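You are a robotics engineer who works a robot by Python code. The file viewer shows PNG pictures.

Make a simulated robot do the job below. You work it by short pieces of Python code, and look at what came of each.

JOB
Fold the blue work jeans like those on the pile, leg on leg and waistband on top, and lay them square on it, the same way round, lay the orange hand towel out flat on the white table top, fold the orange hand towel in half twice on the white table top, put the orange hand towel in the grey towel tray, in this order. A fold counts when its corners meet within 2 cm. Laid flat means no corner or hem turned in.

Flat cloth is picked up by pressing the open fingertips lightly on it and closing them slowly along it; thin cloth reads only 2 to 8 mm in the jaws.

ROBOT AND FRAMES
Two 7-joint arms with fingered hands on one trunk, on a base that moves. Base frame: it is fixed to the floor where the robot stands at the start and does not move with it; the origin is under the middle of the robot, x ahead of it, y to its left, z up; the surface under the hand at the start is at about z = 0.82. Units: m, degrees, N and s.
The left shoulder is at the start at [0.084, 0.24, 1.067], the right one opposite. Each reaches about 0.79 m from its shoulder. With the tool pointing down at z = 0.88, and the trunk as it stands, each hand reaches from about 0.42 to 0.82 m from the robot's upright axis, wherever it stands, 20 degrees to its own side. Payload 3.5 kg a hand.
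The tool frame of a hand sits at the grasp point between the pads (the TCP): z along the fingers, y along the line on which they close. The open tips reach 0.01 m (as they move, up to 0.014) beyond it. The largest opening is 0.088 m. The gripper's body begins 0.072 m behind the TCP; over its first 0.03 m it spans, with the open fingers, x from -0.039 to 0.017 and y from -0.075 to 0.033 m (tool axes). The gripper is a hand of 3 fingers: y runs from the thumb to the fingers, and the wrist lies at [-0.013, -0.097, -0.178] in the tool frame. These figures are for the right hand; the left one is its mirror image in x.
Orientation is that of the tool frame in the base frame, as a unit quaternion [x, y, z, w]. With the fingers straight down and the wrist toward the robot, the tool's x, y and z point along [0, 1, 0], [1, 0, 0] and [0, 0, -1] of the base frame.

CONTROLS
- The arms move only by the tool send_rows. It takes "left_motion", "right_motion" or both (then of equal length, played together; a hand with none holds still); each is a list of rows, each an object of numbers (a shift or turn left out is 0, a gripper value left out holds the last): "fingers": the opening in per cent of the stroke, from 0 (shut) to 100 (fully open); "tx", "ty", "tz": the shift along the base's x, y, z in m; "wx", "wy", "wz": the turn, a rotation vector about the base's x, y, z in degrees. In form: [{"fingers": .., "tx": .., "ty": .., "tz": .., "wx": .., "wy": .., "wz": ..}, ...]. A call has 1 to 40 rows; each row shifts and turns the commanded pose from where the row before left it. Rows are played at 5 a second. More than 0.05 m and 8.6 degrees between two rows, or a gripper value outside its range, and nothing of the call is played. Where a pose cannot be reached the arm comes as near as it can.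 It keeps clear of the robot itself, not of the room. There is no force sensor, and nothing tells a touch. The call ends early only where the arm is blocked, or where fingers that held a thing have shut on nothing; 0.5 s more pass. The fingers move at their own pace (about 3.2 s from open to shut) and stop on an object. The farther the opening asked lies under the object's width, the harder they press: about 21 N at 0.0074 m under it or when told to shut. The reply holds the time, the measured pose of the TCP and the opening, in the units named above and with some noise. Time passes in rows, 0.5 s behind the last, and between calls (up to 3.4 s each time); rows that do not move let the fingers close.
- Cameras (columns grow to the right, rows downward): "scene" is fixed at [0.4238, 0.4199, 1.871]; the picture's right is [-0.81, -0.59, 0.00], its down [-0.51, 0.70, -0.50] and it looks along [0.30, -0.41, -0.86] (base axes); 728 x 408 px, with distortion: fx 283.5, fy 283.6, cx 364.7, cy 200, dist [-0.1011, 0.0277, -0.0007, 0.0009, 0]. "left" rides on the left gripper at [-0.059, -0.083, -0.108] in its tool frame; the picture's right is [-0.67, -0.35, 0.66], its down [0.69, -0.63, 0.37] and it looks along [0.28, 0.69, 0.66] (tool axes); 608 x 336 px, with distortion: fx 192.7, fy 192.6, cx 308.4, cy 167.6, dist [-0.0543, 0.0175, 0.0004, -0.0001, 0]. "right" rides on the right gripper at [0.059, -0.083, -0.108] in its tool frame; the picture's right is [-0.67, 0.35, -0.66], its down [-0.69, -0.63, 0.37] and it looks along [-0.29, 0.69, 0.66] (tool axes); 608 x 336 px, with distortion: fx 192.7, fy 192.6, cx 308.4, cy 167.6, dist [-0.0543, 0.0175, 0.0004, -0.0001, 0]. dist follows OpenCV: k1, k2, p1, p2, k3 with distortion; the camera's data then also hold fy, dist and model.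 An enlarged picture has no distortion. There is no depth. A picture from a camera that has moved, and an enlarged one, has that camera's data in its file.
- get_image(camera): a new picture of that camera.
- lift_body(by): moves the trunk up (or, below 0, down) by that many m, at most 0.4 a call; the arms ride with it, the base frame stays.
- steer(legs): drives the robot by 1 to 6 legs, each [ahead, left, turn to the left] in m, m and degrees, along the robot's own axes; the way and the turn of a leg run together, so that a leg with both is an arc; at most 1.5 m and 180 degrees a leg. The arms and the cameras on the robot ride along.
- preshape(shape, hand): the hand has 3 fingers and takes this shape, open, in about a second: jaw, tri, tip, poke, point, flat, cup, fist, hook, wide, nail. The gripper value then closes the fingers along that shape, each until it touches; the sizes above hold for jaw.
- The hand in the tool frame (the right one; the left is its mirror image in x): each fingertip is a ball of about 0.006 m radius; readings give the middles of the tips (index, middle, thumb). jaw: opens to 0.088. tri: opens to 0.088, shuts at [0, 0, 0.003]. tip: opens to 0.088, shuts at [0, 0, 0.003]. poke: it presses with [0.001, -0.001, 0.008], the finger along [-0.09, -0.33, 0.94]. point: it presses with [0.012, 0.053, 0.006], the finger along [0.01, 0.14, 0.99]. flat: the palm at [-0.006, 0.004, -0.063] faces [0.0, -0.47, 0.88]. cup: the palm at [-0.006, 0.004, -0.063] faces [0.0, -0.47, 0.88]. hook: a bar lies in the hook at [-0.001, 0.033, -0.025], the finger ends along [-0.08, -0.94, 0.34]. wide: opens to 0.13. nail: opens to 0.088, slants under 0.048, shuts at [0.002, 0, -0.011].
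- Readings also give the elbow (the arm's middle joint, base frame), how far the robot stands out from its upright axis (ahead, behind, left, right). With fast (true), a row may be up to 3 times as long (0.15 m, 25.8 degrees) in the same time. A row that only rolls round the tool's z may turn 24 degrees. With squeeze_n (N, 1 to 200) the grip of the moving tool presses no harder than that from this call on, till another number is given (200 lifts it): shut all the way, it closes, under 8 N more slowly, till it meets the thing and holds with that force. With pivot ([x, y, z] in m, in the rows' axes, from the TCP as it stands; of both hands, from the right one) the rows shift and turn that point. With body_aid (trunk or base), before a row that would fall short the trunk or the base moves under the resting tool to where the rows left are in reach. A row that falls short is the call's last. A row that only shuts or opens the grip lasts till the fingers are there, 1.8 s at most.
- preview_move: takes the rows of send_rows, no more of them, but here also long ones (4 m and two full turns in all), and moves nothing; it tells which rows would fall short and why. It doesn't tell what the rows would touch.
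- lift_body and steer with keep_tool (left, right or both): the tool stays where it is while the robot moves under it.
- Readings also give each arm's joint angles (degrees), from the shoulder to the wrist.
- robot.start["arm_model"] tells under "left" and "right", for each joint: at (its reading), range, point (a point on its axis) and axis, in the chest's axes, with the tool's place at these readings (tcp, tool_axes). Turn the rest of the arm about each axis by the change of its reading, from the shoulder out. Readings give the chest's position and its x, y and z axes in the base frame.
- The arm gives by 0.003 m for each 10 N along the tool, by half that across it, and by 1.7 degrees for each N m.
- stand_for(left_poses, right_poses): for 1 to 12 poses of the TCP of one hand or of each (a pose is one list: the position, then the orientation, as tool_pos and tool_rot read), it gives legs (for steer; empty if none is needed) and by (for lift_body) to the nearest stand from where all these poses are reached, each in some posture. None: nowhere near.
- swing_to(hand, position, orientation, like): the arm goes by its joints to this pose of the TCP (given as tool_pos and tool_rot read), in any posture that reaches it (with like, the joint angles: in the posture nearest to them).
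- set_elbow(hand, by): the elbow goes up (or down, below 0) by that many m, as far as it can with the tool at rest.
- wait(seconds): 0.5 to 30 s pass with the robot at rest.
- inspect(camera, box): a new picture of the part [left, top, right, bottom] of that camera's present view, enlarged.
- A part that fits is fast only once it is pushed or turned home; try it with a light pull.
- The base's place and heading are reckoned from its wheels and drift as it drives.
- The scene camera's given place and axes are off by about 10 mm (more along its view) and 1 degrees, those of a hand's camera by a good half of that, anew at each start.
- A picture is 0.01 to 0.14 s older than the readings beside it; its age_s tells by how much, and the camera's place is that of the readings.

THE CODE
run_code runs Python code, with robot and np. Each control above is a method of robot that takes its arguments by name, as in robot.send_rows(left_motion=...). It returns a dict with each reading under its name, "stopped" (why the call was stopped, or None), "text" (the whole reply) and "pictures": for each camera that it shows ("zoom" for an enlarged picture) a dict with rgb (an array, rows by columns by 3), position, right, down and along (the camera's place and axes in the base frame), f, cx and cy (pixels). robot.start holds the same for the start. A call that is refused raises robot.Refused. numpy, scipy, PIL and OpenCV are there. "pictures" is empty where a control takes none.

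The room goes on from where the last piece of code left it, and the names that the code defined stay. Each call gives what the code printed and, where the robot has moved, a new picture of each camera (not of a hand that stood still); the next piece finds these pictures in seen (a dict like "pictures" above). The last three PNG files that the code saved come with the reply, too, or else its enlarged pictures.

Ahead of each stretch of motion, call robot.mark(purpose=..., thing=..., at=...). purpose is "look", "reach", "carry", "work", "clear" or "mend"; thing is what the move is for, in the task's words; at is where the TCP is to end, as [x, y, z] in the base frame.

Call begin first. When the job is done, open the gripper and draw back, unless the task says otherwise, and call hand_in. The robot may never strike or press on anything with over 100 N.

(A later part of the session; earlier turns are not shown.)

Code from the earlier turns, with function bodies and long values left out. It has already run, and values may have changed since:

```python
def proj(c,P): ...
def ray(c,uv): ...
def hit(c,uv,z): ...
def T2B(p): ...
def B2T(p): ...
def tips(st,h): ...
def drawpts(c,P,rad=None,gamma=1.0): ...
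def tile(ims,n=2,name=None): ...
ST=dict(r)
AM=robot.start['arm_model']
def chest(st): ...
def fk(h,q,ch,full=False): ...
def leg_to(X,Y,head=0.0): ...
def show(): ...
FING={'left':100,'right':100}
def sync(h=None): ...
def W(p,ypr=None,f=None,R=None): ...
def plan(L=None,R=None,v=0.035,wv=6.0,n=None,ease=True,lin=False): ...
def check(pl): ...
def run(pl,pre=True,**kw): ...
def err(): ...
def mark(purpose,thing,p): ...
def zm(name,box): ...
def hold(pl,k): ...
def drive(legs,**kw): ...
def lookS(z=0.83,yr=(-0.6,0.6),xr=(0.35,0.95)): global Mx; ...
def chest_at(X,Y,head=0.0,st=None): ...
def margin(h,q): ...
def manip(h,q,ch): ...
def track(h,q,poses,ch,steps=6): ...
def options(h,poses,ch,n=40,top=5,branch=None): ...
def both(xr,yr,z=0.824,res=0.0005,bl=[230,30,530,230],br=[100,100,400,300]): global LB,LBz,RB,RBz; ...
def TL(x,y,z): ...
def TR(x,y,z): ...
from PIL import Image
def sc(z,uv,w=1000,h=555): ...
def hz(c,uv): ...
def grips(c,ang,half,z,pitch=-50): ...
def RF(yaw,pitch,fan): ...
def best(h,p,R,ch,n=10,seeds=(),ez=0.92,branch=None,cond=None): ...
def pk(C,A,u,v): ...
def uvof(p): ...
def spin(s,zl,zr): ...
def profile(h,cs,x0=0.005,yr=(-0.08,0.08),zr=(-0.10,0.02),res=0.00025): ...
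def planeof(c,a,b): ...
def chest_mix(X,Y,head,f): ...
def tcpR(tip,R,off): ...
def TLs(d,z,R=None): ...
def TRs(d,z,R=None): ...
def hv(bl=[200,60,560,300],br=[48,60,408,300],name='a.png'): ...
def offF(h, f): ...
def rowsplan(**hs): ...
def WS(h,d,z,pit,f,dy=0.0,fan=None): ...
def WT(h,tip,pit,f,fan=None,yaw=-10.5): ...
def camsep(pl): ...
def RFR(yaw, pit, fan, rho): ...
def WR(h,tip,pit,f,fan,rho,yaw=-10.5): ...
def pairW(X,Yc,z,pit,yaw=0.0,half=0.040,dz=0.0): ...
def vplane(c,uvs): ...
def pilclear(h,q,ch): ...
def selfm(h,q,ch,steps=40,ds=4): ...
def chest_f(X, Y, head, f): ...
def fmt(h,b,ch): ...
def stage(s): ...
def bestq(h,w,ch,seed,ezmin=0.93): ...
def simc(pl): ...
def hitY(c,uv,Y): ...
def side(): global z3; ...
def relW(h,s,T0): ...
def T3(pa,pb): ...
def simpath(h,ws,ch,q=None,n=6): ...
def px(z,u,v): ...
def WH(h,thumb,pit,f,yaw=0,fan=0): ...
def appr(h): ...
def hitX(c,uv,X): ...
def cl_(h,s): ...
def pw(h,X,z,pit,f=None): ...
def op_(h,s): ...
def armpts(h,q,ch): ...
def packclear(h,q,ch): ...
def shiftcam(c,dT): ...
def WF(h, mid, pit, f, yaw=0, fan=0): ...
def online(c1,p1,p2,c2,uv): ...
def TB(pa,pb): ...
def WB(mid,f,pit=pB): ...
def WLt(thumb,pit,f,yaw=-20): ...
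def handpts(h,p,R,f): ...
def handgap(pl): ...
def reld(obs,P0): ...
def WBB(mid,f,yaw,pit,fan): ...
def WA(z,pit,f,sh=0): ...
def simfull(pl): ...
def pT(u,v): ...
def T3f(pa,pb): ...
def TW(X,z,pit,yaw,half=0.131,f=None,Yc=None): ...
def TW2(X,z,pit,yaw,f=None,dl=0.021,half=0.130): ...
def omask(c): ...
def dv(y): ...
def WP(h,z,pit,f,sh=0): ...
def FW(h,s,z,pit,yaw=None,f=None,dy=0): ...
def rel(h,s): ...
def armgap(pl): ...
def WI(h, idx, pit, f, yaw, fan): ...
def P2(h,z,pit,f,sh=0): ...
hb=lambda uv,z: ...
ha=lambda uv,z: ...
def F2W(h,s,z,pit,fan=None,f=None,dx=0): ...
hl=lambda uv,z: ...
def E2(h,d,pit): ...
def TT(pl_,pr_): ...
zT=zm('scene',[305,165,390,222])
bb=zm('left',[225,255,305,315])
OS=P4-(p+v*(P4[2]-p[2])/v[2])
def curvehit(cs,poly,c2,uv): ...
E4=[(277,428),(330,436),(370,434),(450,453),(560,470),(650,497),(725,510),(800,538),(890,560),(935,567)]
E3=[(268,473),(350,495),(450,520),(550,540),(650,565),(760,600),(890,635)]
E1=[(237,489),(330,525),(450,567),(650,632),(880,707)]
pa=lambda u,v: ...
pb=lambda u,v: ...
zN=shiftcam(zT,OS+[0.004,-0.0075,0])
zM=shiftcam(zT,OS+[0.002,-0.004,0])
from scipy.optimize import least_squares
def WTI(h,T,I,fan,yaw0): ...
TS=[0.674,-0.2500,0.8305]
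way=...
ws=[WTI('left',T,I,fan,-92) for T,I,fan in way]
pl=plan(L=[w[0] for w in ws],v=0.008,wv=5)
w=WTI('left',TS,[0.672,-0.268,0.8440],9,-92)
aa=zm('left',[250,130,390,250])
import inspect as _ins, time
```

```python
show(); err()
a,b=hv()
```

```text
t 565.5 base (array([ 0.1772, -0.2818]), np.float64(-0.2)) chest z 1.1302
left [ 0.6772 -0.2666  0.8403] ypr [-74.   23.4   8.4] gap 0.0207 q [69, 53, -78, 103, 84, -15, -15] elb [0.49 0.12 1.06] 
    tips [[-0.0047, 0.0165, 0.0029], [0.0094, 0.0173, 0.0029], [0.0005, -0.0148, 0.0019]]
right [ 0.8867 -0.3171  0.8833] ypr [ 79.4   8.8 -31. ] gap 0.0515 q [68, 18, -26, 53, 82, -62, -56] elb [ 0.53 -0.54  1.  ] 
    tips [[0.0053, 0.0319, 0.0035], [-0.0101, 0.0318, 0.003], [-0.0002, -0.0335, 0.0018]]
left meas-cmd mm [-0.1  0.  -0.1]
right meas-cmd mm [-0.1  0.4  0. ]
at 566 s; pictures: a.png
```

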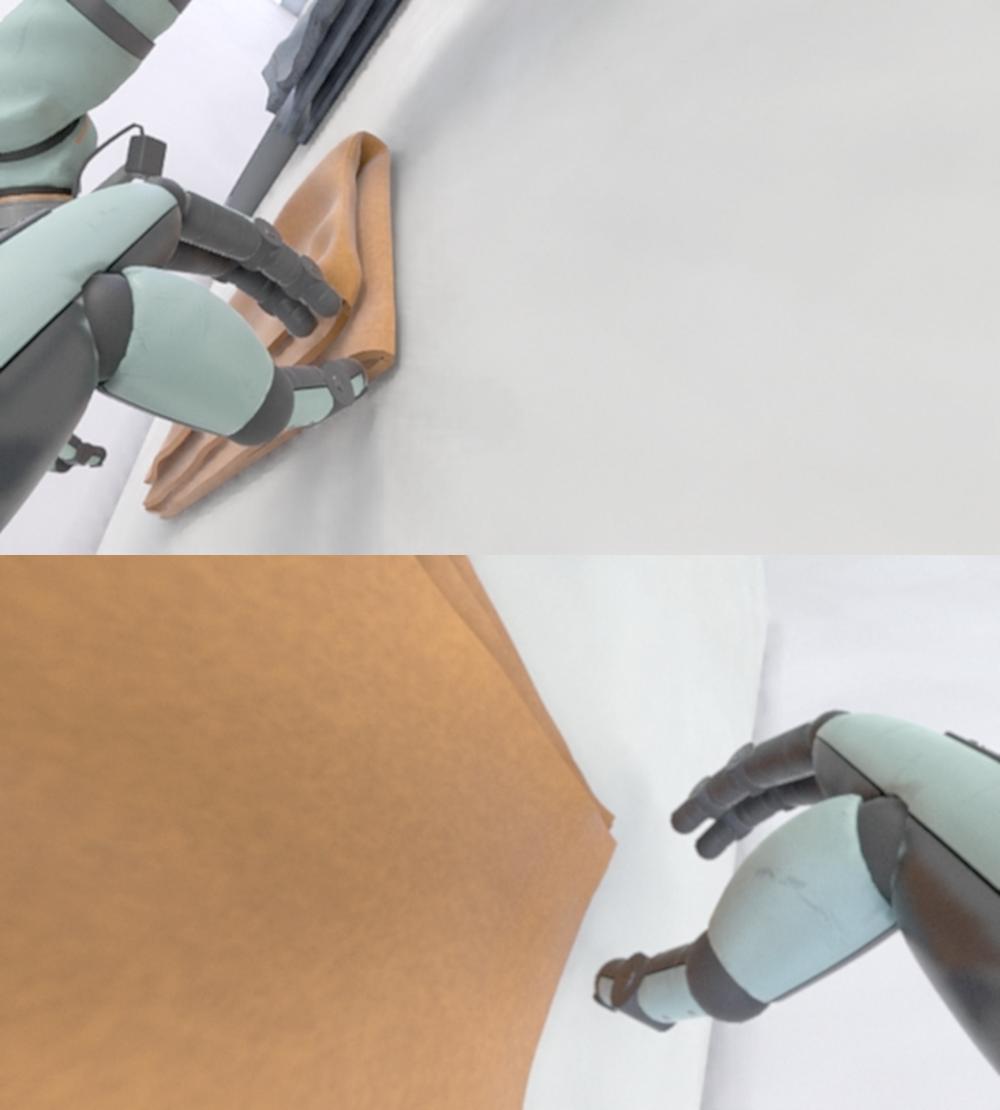

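```python
a,b=hv(bl=[270,140,400,250])
print(np.round(tips(ST,'left'),4))
print(TS)
w,yp,f=WTI('left',TS,[0.672,-0.268,0.8440],9,-92); print(yp,f)
pl=plan(L=[w],n=8); print(check(pl)); print(handgap(pl)); 
simfull(pl)
```

```text
[[ 0.733  -0.0326  0.8435]
 [ 0.7447 -0.025   0.8458]
 [ 0.7213 -0.0051  0.8328]]
[0.674, -0.25, 0.8305]
[-80.7  40.5] 10.2
['every row is in reach']
[0.109, 0.113, 0.118, 0.122, 0.127, 0.132, 0.136, 0.138]
left maxerr 0.0002 minmargin 35 maxdq 12 tabl 0.083 pack 0.58
     [69, 53, -79, 102, 91, -13, -22] [0.49, 0.12, 1.06]
     [67, 53, -77, 102, 100, -12, -33] [0.49, 0.13, 1.05]
     [61, 52, -70, 101, 109, -15, -45] [0.47, 0.13, 1.02]
     [54, 51, -63, 100, 115, -19, -54] [0.46, 0.13, 1.0]
     [49, 49, -57, 99, 120, -23, -60] [0.45, 0.13, 0.98]
     [45, 46, -51, 97, 125, -27, -66] [0.43, 0.13, 0.96]
     [42, 45, -48, 96, 128, -30, -70] [0.43, 0.12, 0.95]
     [41, 44, -47, 96, 129, -31, -71] [0.42, 0.12, 0.94]
     [41, 44, -47, 96, 129, -31, -71] [0.42, 0.12, 0.94]
at 566 s; pictures: scene, a.png
```

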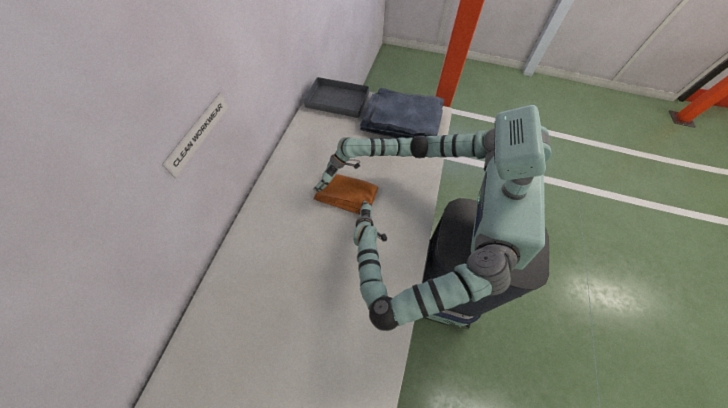

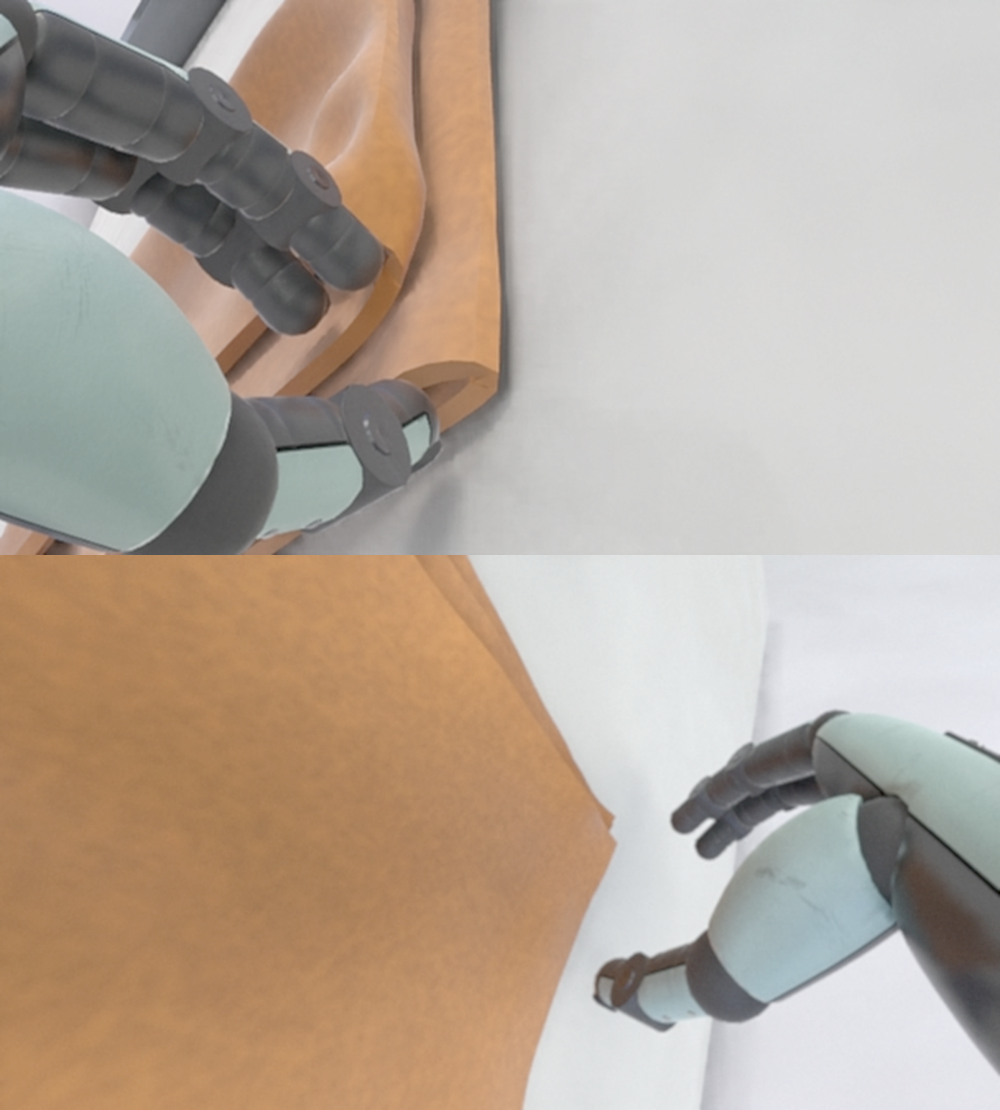

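```python
I0=np.array([0.6766,-0.2837,0.8425]);I1=np.array([0.672,-0.268,0.8430])
T0=np.array([0.675,-0.253,0.8315]);T1=np.array([0.674,-0.251,0.8305])
ws=[]
for t in [0.0,0.1,0.25,0.4,0.55,0.7,0.85,0.95,1.0]:
    w,yp,f=WTI('left',T0+(T1-T0)*t,I0+(I1-I0)*t,9,-85); ws.append(w); print(yp,f,B2T(w['p']).round(4))
pl=rowsplan(left=ws); print(check(pl)); print([ (round(r['wx'],1),round(r['wy'],1),round(r['wz'],1)) for r in pl['left']['rows']])
```

```text
[-77.9  21.8] 22.0 [ 0.6776 -0.2671  0.8399]
[-78.   23.1] 20.5 [ 0.6773 -0.2662  0.8399]
[-78.2  25.1] 18.4 [ 0.6769 -0.2648  0.8398]
[-78.5  27.4] 16.3 [ 0.6765 -0.2633  0.8397]
[-78.8  30. ] 14.2 [ 0.676  -0.2619  0.8396]
[-79.2  33. ] 12.2 [ 0.6756 -0.2604  0.8395]
[-79.6  36.4] 10.3 [ 0.6752 -0.259   0.8394]
[-79.9  38.9] 9.1 [ 0.6749 -0.258   0.8393]
[-80.1  40.3] 8.5 [ 0.6747 -0.2575  0.8393]
['every row is in reach']
[(1.0, 0.6, -0.4), (-1.0, -0.7, -0.1), (-1.7, -1.1, -0.2), (-2.0, -1.2, -0.3), (-2.2, -1.4, -0.3), (-2.6, -1.5, -0.4), (-2.9, -1.7, -0.4), (-2.2, -1.3, -0.4), (-1.2, -0.7, -0.2)]
at 566 s; pictures: scene
```

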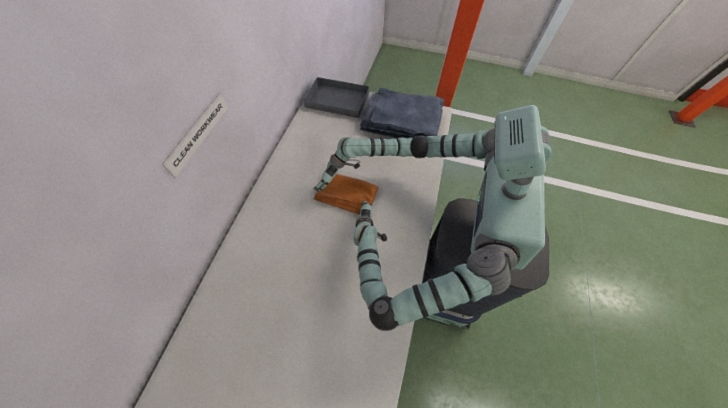

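```python
print(FING)
ws=[]
for t in [0.0,0.25,0.5,0.75,1.0]:
    w,yp,f=WTI('left',T0+(T1-T0)*t,I0+(I1-I0)*t,9,-85); ws.append(w)
f0=FING['left']
ws[0]['f']=f0
for k,f in zip((1,2,3,4),(18.6,15.1,11.6,8.1)): ws[k]['f']=f
pl=hold(rowsplan(left=ws),1)
mark('work','orange hand towel',B2T(ws[-1]['p']))
r=run(pl); show(); err(); print(B2T(tips(ST,'left')).round(4))
a,b=hv(bl=[270,140,400,250])
```

```text
{'left': 29.053854175803085, 'right': 60.0}
t 567.2 base (array([ 0.1772, -0.2818]), np.float64(-0.2)) chest z 1.1302
left [ 0.6735 -0.2578  0.8391] ypr [-74.4  40.3   7. ] gap 0.0076 q [42, 45, -48, 98, 127, -29, -69] elb [0.42 0.13 0.95] 
    tips [[-0.0055, 0.0086, 0.0019], [0.0094, 0.0102, 0.0036], [0.0, -0.0044, 0.0012]]
right [ 0.8867 -0.3171  0.8833] ypr [ 79.5   8.8 -31. ] gap 0.0515 q [68, 18, -26, 52, 82, -62, -56] elb [ 0.53 -0.54  1.  ] 
    tips [[0.0053, 0.0319, 0.0035], [-0.0101, 0.0318, 0.003], [-0.0002, -0.0335, 0.0018]]
left meas-cmd mm [-1.2 -0.3 -0.2]
right meas-cmd mm [0.  0.3 0. ]
[[ 0.6699 -0.2669  0.8425]
 [ 0.6848 -0.2652  0.8441]
 [ 0.6732 -0.2552  0.8354]]
at 568 s; pictures: scene, left, a.png
```

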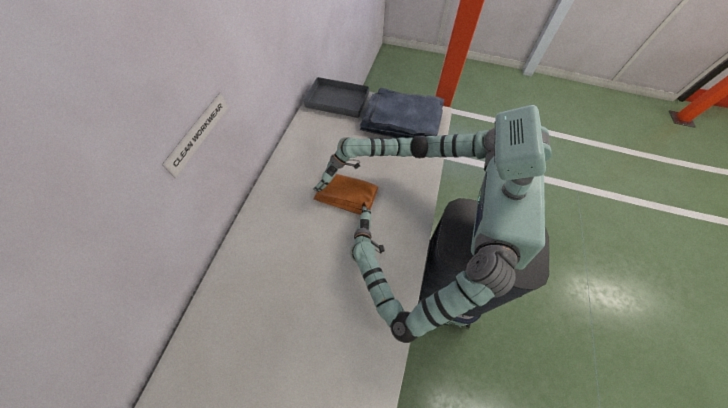

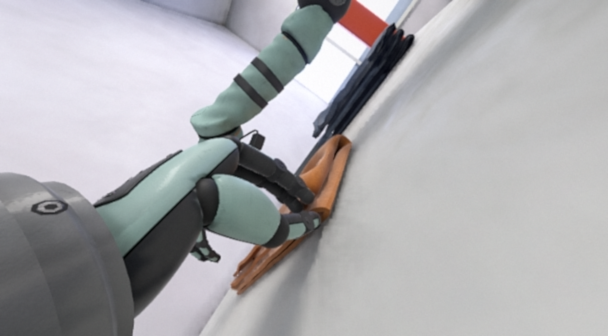

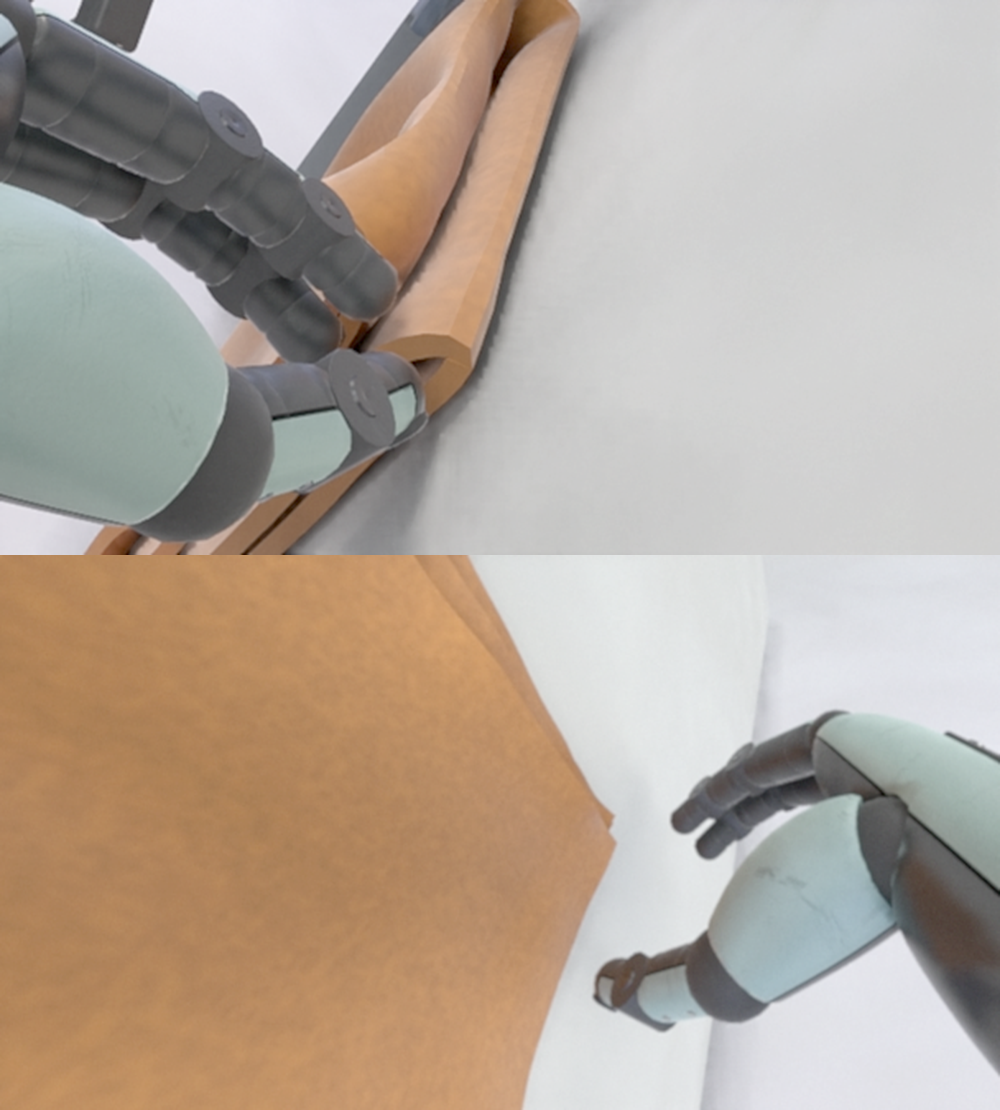

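```python
a=zm('left',[270,170,360,240]); a2=zm('left',[205,220,305,300]); zT=zm('scene',[305,165,390,222])
tile([drawpts(z,[],gamma=0.6).resize((1000,555),Image.LANCZOS) for z in (a,a2)],1,'a.png')
drawpts(zT,[],gamma=0.6).resize((1456,818),Image.LANCZOS).save('b.png')
```

```text
at 568 s; pictures: a.png, b.png
```

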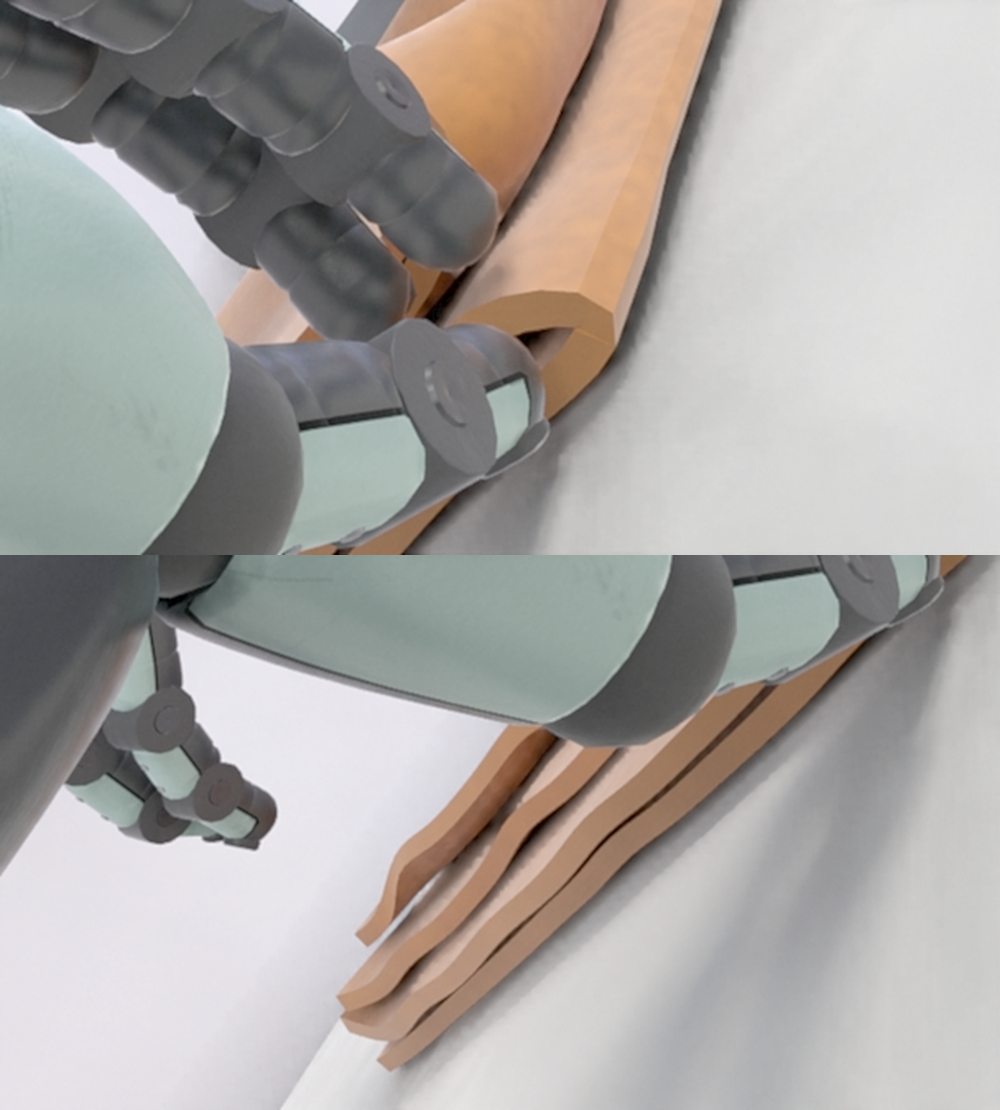

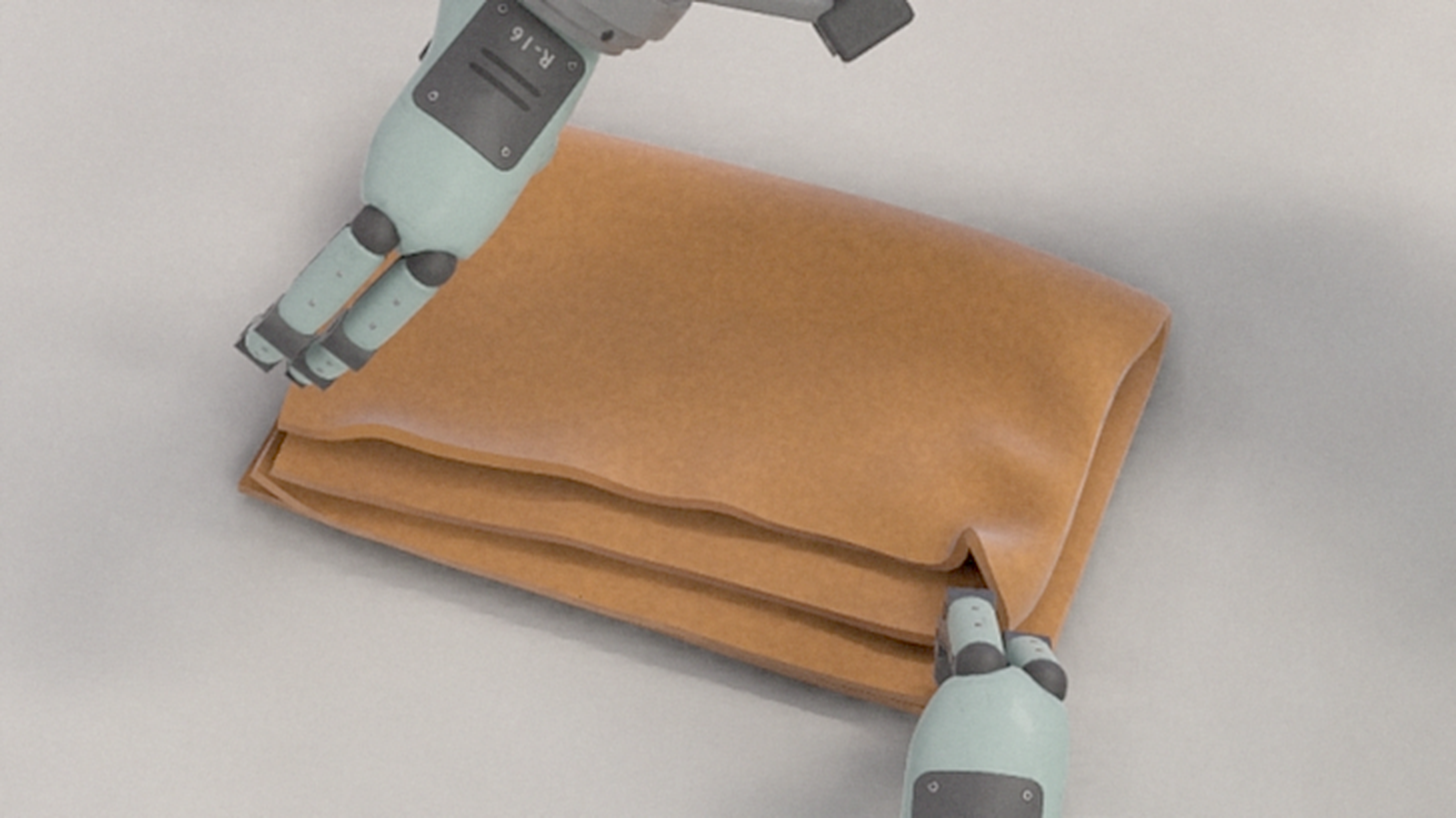

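```python
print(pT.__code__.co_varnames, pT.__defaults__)
def ps(u,v,z): 
    H,Wd=zT['rgb'].shape[:2]; return B2T(hit(zT,(u*Wd/1456,v*H/818),z)).round(4).tolist()
def sp(P):
    H,Wd=zT['rgb'].shape[:2]; u,v=proj(zT,T2B(P)); return round(u*1456/Wd),round(v*818/H)
for h in ('left','right'):
    for t in B2T(tips(ST,h)): print(h,t.round(4),sp(t))
for nm,u,v,z in [('L1far',239,490,0.82),('L2far',254,477,0.83),('L3far',273,472,0.836),('L4far',279,428,0.846),('L1 near',918,712,0.82),('L2near',925,695,0.827),('L3near',935,640,0.835),('L4near',945,566,0.842),('flip',1015,628,0.84),('botnear',1055,650,0.825),('spine near',1170,315,0.84),('spine far',570,128,0.83),('L4mid',640,497,0.842),('L3mid',620,553,0.835),('L1mid',580,605,0.82)]:
    print(nm,ps(u,v,z))
```

```text
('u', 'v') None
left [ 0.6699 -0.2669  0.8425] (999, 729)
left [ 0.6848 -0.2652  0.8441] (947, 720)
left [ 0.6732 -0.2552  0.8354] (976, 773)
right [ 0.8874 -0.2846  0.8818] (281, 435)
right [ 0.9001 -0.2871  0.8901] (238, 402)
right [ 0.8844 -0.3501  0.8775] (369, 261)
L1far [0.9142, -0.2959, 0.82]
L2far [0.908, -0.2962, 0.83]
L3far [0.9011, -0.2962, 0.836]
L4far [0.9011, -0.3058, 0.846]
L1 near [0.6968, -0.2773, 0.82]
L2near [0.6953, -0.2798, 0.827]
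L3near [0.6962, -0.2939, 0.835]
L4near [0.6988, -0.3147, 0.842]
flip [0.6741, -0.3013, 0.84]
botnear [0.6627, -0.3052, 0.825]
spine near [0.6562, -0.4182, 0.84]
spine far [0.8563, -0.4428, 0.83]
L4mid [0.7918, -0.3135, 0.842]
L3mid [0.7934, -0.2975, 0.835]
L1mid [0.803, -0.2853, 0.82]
at 568 s; pictures: none, as the robot has not moved
```

```python
a=zm('left',[270,125,400,235]); drawpts(a,[],gamma=0.6).resize((1456,818),Image.LANCZOS).save('a.png'); print(a['rgb'].shape, B2T(a['position']))
zS=zm('scene',[355,178,385,216]); drawpts(zS,[],gamma=0.6).resize((1456,818),Image.LANCZOS).save('b.png')
```

```text
(333, 608, 3) [ 0.57269262 -0.14962767  0.86119011]
at 568 s; pictures: a.png, b.png
```

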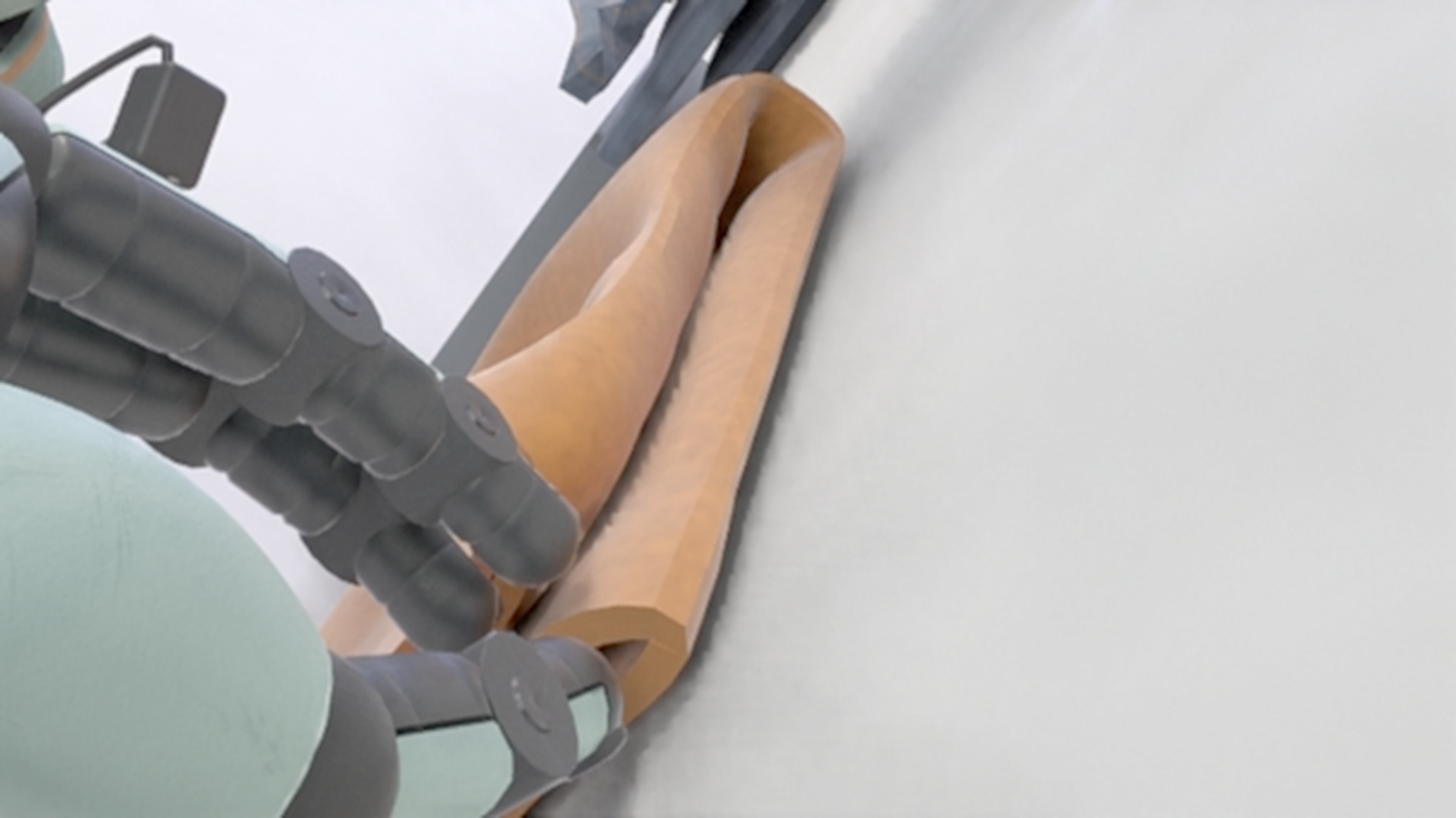

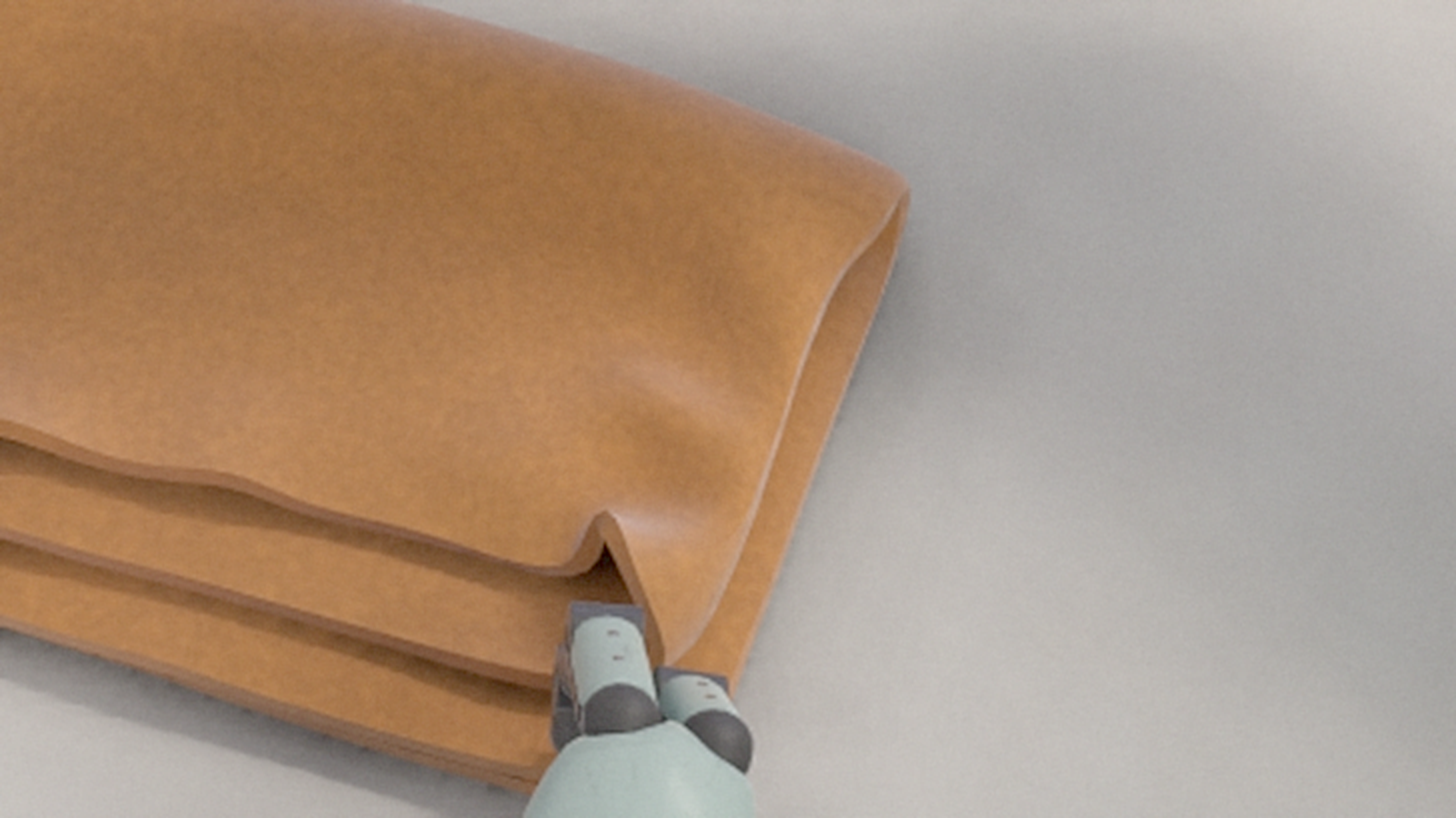

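```python
def pz(c,u,v,z,w=1456,h=818):
    H,Wd=c['rgb'].shape[:2]; return B2T(hit(c,(u*Wd/w,v*H/h),z)).round(4)
def pX(c,u,v,X,w=1456,h=818):
    H,Wd=c['rgb'].shape[:2]; d=B2T(ray(c,(u*Wd/w,v*H/h))); p=B2T(c['position']); return (p+d*(X-p[0])/d[0]).round(4)
def pY(c,u,v,Y,w=1456,h=818):
    H,Wd=c['rgb'].shape[:2]; d=B2T(ray(c,(u*Wd/w,v*H/h))); p=B2T(c['position']); return (p+d*(Y-p[1])/d[1]).round(4)
off=np.array([0.0,0.021,0])
for z in (0.845,0.85,0.855,0.86): print('peak',pz(zS,607,515,z)+off)
print('base',pz(zS,570,570,0.841)+off,'flip',pz(zS,668,665,0.838)+off,'crease mid',pz(zS,760,490,0.843)+off,pz(zS,825,305,0.845)+off,'spine',pz(zS,908,195,0.835)+off,'bot edge',pz(zS,740,680,0.825)+off,pz(zS,830,450,0.825)+off)
for X in (0.68,0.69,0.70): print('ridge sil',pX(a,470,378,X),pX(a,575,318,X))
print('bottom corner',pz(a,688,635,0.826),pz(a,688,635,0.828),pz(a,688,635,0.830))
for u,v in [(580,530),(640,440),(700,290),(655,235),(750,75),(843,140)]: print((u,v),pX(a,u,v,0.665),pX(a,u,v,0.675))
```

```text
peak [ 0.6942 -0.3058  0.845 ]
peak [ 0.6935 -0.3031  0.85  ]
peak [ 0.6928 -0.3003  0.855 ]
peak [ 0.6921 -0.2975  0.86  ]
base [ 0.6985 -0.2943  0.841 ] flip [ 0.6752 -0.2807  0.838 ] crease mid [ 0.6672 -0.3203  0.843 ] [ 0.665  -0.3635  0.845 ] spine [ 0.6564 -0.3995  0.835 ] bot edge [ 0.6624 -0.288   0.825 ] [ 0.6581 -0.3431  0.825 ]
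ridge sil [ 0.68   -0.2955  0.8578] [ 0.68   -0.3229  0.85  ]
ridge sil [ 0.69   -0.3091  0.8575] [ 0.69   -0.3391  0.849 ]
ridge sil [ 0.7    -0.3227  0.8571] [ 0.7    -0.3552  0.8479]
bottom corner [ 0.6601 -0.2563  0.826 ] [ 0.6551 -0.2503  0.828 ] [ 0.6502 -0.2442  0.83  ]
(580, 530) [ 0.665  -0.2654  0.8394] [ 0.675  -0.2779  0.837 ]
(640, 440) [ 0.665  -0.2858  0.8373] [ 0.675  -0.3005  0.8348]
(700, 290) [ 0.665  -0.3252  0.8382] [ 0.675  -0.3442  0.8357]
(655, 235) [ 0.665  -0.3302  0.8478] [ 0.675  -0.3498  0.8463]
(750, 75) [ 0.665  -0.4076  0.8467] [ 0.675  -0.4355  0.8451]
(843, 140) [ 0.665  -0.4106  0.8244] [ 0.675  -0.4389  0.8204]
at 568 s; pictures: none, as the robot has not moved
```

```python
PIN=np.array([0.762,-0.2610,0.8320])
Lw=[WF('left',[0.679,-0.262,0.853],36,8,-80,6), WF('left',[0.735,-0.258,0.856],26,2,-84,2), WF('left',[0.762,-0.2605,0.846],21,0,-88,0)]
Rh=W([0.690,-0.306,0.880],R=RF(-5,8,12),f=45)
Rw=[W([0.84,-0.325,0.895],R=RF(62,7,-20),f=56),W([0.72,-0.318,0.895],R=RF(10,8,6),f=48),Rh]
pl=plan(L=Lw,R=Rw,v=0.03,wv=7)
print(len(pl['left']['rows']),check(pl)); print(handgap(pl)); print(armgap(pl)); simfull(pl); print(simc(pl)[::4])
```

```text
16 ['every row is in reach']
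[0.132, 0.122, 0.109, 0.096, 0.084, 0.072, 0.064, 0.061, 0.06, 0.062, 0.049, 0.035, 0.027, 0.024, 0.027, 0.03]
[0.132, 0.122, 0.109, 0.096, 0.084, 0.072, 0.064, 0.061, 0.06, 0.062, 0.049, 0.035, 0.027, 0.024, 0.027, 0.03]
left maxerr 0.0002 minmargin 23 maxdq 6 tabl 0.085 pack 0.587
     [42, 44, -47, 96, 128, -30, -69] [0.42, 0.12, 0.95]
     [46, 47, -51, 97, 127, -31, -63] [0.44, 0.13, 0.97]
     [52, 48, -54, 95, 128, -34, -59] [0.45, 0.13, 0.99]
     [57, 46, -55, 87, 132, -42, -57] [0.48, 0.11, 1.0]
     [63, 42, -57, 76, 136, -51, -56] [0.5, 0.09, 1.01]
     [69, 35, -58, 61, 141, -64, -57] [0.52, 0.04, 1.02]
     [69, 35, -58, 61, 141, -64, -57] [0.52, 0.04, 1.02]
right maxerr 0.0 minmargin 28 maxdq 14 tabl 0.052 pack 0.165
     [68, 18, -26, 54, 80, -62, -52] [0.53, -0.54, 1.0]
     [64, 22, -30, 71, 67, -69, -14] [0.52, -0.57, 0.98]
     [57, 22, -29, 86, 57, -79, 18] [0.5, -0.58, 0.96]
     [50, 18, -27, 99, 49, -93, 47] [0.47, -0.57, 0.92]
     [44, 11, -25, 108, 43, -109, 70] [0.44, -0.54, 0.89]
     [38, 5, -28, 112, 32, -113, 84] [0.41, -0.52, 0.87]
     [38, 5, -28, 112, 32, -113, 84] [0.41, -0.52, 0.87]
[(np.float64(0.62), 41, np.float64(0.0)), (np.float64(0.592), 45, np.float64(0.0)), (np.float64(0.586), 43, np.float64(0.0)), (np.float64(0.621), 34, np.float64(0.0))]
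at 568 s; pictures: scene
```

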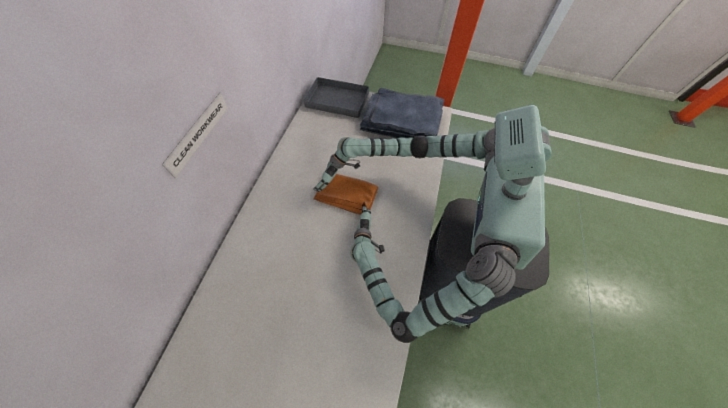

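```python
ch=chest(ST)
for ypf in [(-5,8,12),(0,-5,20),(10,-5,20),(10,-10,25),(20,0,20),(15,-10,30),(0,-15,25),(10,0,30)]:
    w=W([0.690,-0.306,0.853],R=RF(*ypf),f=45)
    o=simpath('right',[W([0.80,-0.32,0.895],R=RF(50,3,-8)),w],ch,n=10)[-1]
    Q=selfm('right',o[0],ch)
    el=[B2T(fk('right',q,ch,True)[2][3]) for q in Q]
    k=int(np.argmax([e[2] if margin('right',q)>15 else 0 for e,q in zip(el,Q)]))
    print(ypf,o[0].astype(int).tolist(),o[2],o[4],'| top elbow',el[k].round(2),Q[k].round().astype(int).tolist(), 'cam',B2T(w['p']+w['R']@[0.059,-0.083,-0.108]).round(3))
print(AM['right']['range'])
```

```text
(-5, 8, 12) [36, 9, -31, 110, 30, -107, 85] [ 0.4  -0.53  0.87] 31 | top elbow [ 0.55 -0.56  1.2 ] [109, 35, -117, 111, 53, -70, 157] cam [ 0.595 -0.262  0.958]
(0, -5, 20) [41, 15, -27, 106, 54, -107, 87] [ 0.43 -0.56  0.89] 37 | top elbow [ 0.55 -0.57  1.23] [114, 39, -123, 107, 51, -40, 145] cam [ 0.618 -0.287  0.981]
(10, -5, 20) [43, 18, -27, 104, 61, -102, 77] [ 0.44 -0.58  0.9 ] 40 | top elbow [ 0.54 -0.58  1.22] [113, 41, -123, 105, 50, -30, 131] cam [ 0.616 -0.3    0.981]
(10, -10, 25) [44, 20, -26, 101, 68, -101, 79] [ 0.45 -0.58  0.9 ] 42 | top elbow [ 0.54 -0.59  1.22] [112, 42, -123, 102, 59, -21, 122] cam [ 0.629 -0.309  0.988]
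(20, 0, 20) [42, 21, -27, 104, 63, -93, 62] [ 0.44 -0.59  0.9 ] 39 | top elbow [ 0.54 -0.61  1.21] [109, 44, -120, 105, 40, -25, 123] cam [ 0.606 -0.317  0.975]
(15, -10, 30) [44, 21, -25, 99, 73, -95, 71] [ 0.44 -0.59  0.91] 44 | top elbow [ 0.54 -0.6   1.21] [109, 44, -122, 100, 62, -13, 109] cam [ 0.632 -0.324  0.989]
(0, -15, 25) [45, 18, -26, 101, 67, -109, 93] [ 0.45 -0.57  0.9 ] 40 | top elbow [ 0.54 -0.58  1.23] [115, 40, -125, 102, 68, -26, 128] cam [ 0.642 -0.298  0.993]
(10, 0, 30) [36, 18, -23, 106, 58, -88, 69] [ 0.41 -0.59  0.88] 37 | top elbow [ 0.54 -0.63  1.18] [101, 48, -114, 107, 30, -30, 142] cam [ 0.609 -0.323  0.976]
[[-66.0, 170.0], [-23.0, 147.0], [-147.0, 147.0], [2.0, 144.0], [-164.0, 164.0], [-164.0, 164.0], [-172.0, 172.0]]
at 568 s; pictures: none, as the robot has not moved
```

```python
Rh=W([0.690,-0.307,0.878],R=RF(12,-5,20),f=42)
Rw=[W([0.84,-0.325,0.895],R=RF(66,4,-18),f=56),W([0.725,-0.318,0.893],R=RF(25,-3,12),f=46),Rh]
pl=plan(L=Lw,R=Rw,v=0.03,wv=7)
print(len(pl['left']['rows']),check(pl)); print(min(handgap(pl)),min(armgap(pl))); simfull(pl)
if min(handgap(pl))>0.02:
    mark('reach','orange hand towel',B2T(Rh['p']))
    r=run(pl); show(); err()
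    a,b=hv(bl=[230,110,430,280],br=[180,110,400,260]); zT=zm('scene',[305,165,390,222]); drawpts(zT,[],gamma=0.6).resize((1456,818),Image.LANCZOS).save('b.png')
```

```text
15 ['every row is in reach']
0.015 0.015
left maxerr 0.0001 minmargin 23 maxdq 7 tabl 0.086 pack 0.587
     [42, 44, -47, 96, 128, -30, -69] [0.42, 0.12, 0.95]
     [47, 48, -51, 97, 127, -31, -62] [0.44, 0.13, 0.97]
     [53, 48, -54, 93, 129, -36, -58] [0.46, 0.13, 0.99]
     [59, 45, -56, 84, 133, -45, -56] [0.48, 0.1, 1.0]
     [66, 39, -57, 69, 139, -57, -56] [0.51, 0.07, 1.02]
     [69, 35, -58, 61, 141, -64, -57] [0.52, 0.04, 1.02]
right maxerr 0.0002 minmargin 39 maxdq 14 tabl 0.104 pack 0.144
     [68, 18, -26, 53, 80, -62, -52] [0.53, -0.54, 1.0]
     [66, 22, -30, 68, 73, -74, -15] [0.52, -0.56, 1.0]
     [62, 24, -30, 80, 71, -84, 16] [0.51, -0.58, 0.98]
     [57, 24, -30, 91, 72, -94, 45] [0.5, -0.59, 0.96]
     [51, 24, -29, 102, 70, -101, 72] [0.47, -0.59, 0.94]
     [48, 23, -30, 105, 67, -102, 80] [0.46, -0.59, 0.92]
at 568 s; pictures: scene
```

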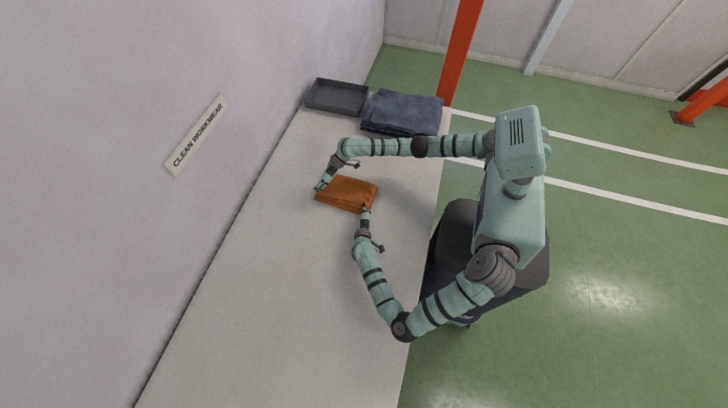

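```python
def gap2(wl,wr):
    A=handpts('left',wl['p'],wl['R'],wl['f']);B=handpts('right',wr['p'],wr['R'],wr['f'])
    D=np.linalg.norm(A[0][:,None]-B[0][None],axis=2)-A[1][:,None]-B[1][None]; i,j=np.unravel_index(D.argmin(),D.shape)
    return round(float(D.min()),3),B2T(A[0][i]).round(3),B2T(B[0][j]).round(3)
for X in (0.762,0.775):
  for pit in (20,28):
    wl=WF('left',[X,-0.261,0.832],pit,0,-88,0)
    print(X,pit,gap2(wl,W([0.690,-0.305,0.853],R=RF(12,-5,20),f=42)),gap2(wl,W([0.692,-0.28,0.856],R=RF(12,-5,20),f=0)),gap2(wl,W([0.685,-0.28,0.856],R=RF(12,-5,20),f=25)))
Lw=[WF('left',[0.679,-0.262,0.853],36,8,-80,6), WF('left',[0.735,-0.256,0.856],28,2,-84,2), WF('left',[0.770,-0.2605,0.846],23,0,-88,0)]
Rw=[W([0.84,-0.335,0.895],R=RF(66,4,-16),f=54),W([0.725,-0.338,0.893],R=RF(25,-3,14),f=44),Rh]
pl=plan(L=Lw,R=Rw,v=0.03,wv=7); print(handgap(pl))
```

```text
0.762 20 (0.015, array([ 0.76 , -0.267,  0.885]), array([ 0.741, -0.31 ,  0.891])) (0.008, array([ 0.76 , -0.267,  0.885]), array([ 0.728, -0.288,  0.896])) (0.005, array([ 0.76 , -0.267,  0.885]), array([ 0.73 , -0.286,  0.895]))
0.762 28 (0.022, array([ 0.76 , -0.26 ,  0.885]), array([ 0.741, -0.31 ,  0.891])) (0.012, array([ 0.76 , -0.26 ,  0.885]), array([ 0.728, -0.288,  0.896])) (0.009, array([ 0.76 , -0.26 ,  0.885]), array([ 0.73 , -0.286,  0.895]))
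0.775 20 (0.022, array([ 0.773, -0.267,  0.885]), array([ 0.741, -0.31 ,  0.891])) (0.019, array([ 0.773, -0.267,  0.885]), array([ 0.728, -0.288,  0.896])) (0.016, array([ 0.773, -0.267,  0.885]), array([ 0.73 , -0.286,  0.895]))
0.775 28 (0.028, array([ 0.773, -0.26 ,  0.885]), array([ 0.741, -0.31 ,  0.891])) (0.022, array([ 0.773, -0.26 ,  0.885]), array([ 0.728, -0.288,  0.896])) (0.02, array([ 0.773, -0.26 ,  0.885]), array([ 0.73 , -0.286,  0.895]))
[0.134, 0.129, 0.122, 0.116, 0.108, 0.101, 0.097, 0.096, 0.084, 0.067, 0.054, 0.046, 0.032, 0.026, 0.026]
at 568 s; pictures: none, as the robot has not moved
```

```python
Lw=[WF('left',[0.679,-0.262,0.853],36,8,-80,6), WF('left',[0.738,-0.257,0.856],29,2,-84,2), WF('left',[0.775,-0.262,0.846],24,0,-88,0)]
pl=plan(L=Lw,R=Rw,v=0.03,wv=7); print(min(handgap(pl)))
mark('reach','orange hand towel',B2T(Rh['p']))
r=run(pl); show(); err()
a,b=hv(bl=[230,110,430,280],br=[180,110,400,260]); zT=zm('scene',[305,165,390,222]); drawpts(zT,[],gamma=0.6).resize((1456,818),Image.LANCZOS).save('b.png')
```

```text
0.028
t 571.7 base (array([ 0.1772, -0.2818]), np.float64(-0.2)) chest z 1.1295
left [ 0.7723 -0.2558  0.846 ] ypr [-87.9  24.    0.2] gap 0.0 q [69, 33, -55, 56, 144, -66, -60] elb [0.52 0.04 1.02] 
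    tips [[-0.0051, 0.0025, 0.0041], [0.009, 0.0017, 0.003], [0.0008, -0.0036, 0.0028]]
right [ 0.6892 -0.3072  0.8786] ypr [10.5 -5.3 20.1] gap 0.037 q [50, 28, -34, 107, 69, -99, 83] elb [ 0.47 -0.61  0.94] 
    tips [[0.0055, 0.025, 0.0027], [-0.0095, 0.0248, 0.0033], [-0.0006, -0.0254, 0.0034]]
left meas-cmd mm [-0.5 -0.5 -0. ]
right meas-cmd mm [-0.8 -0.2  0.6]
at 574 s; pictures: scene, right, left, a.png, b.png
```

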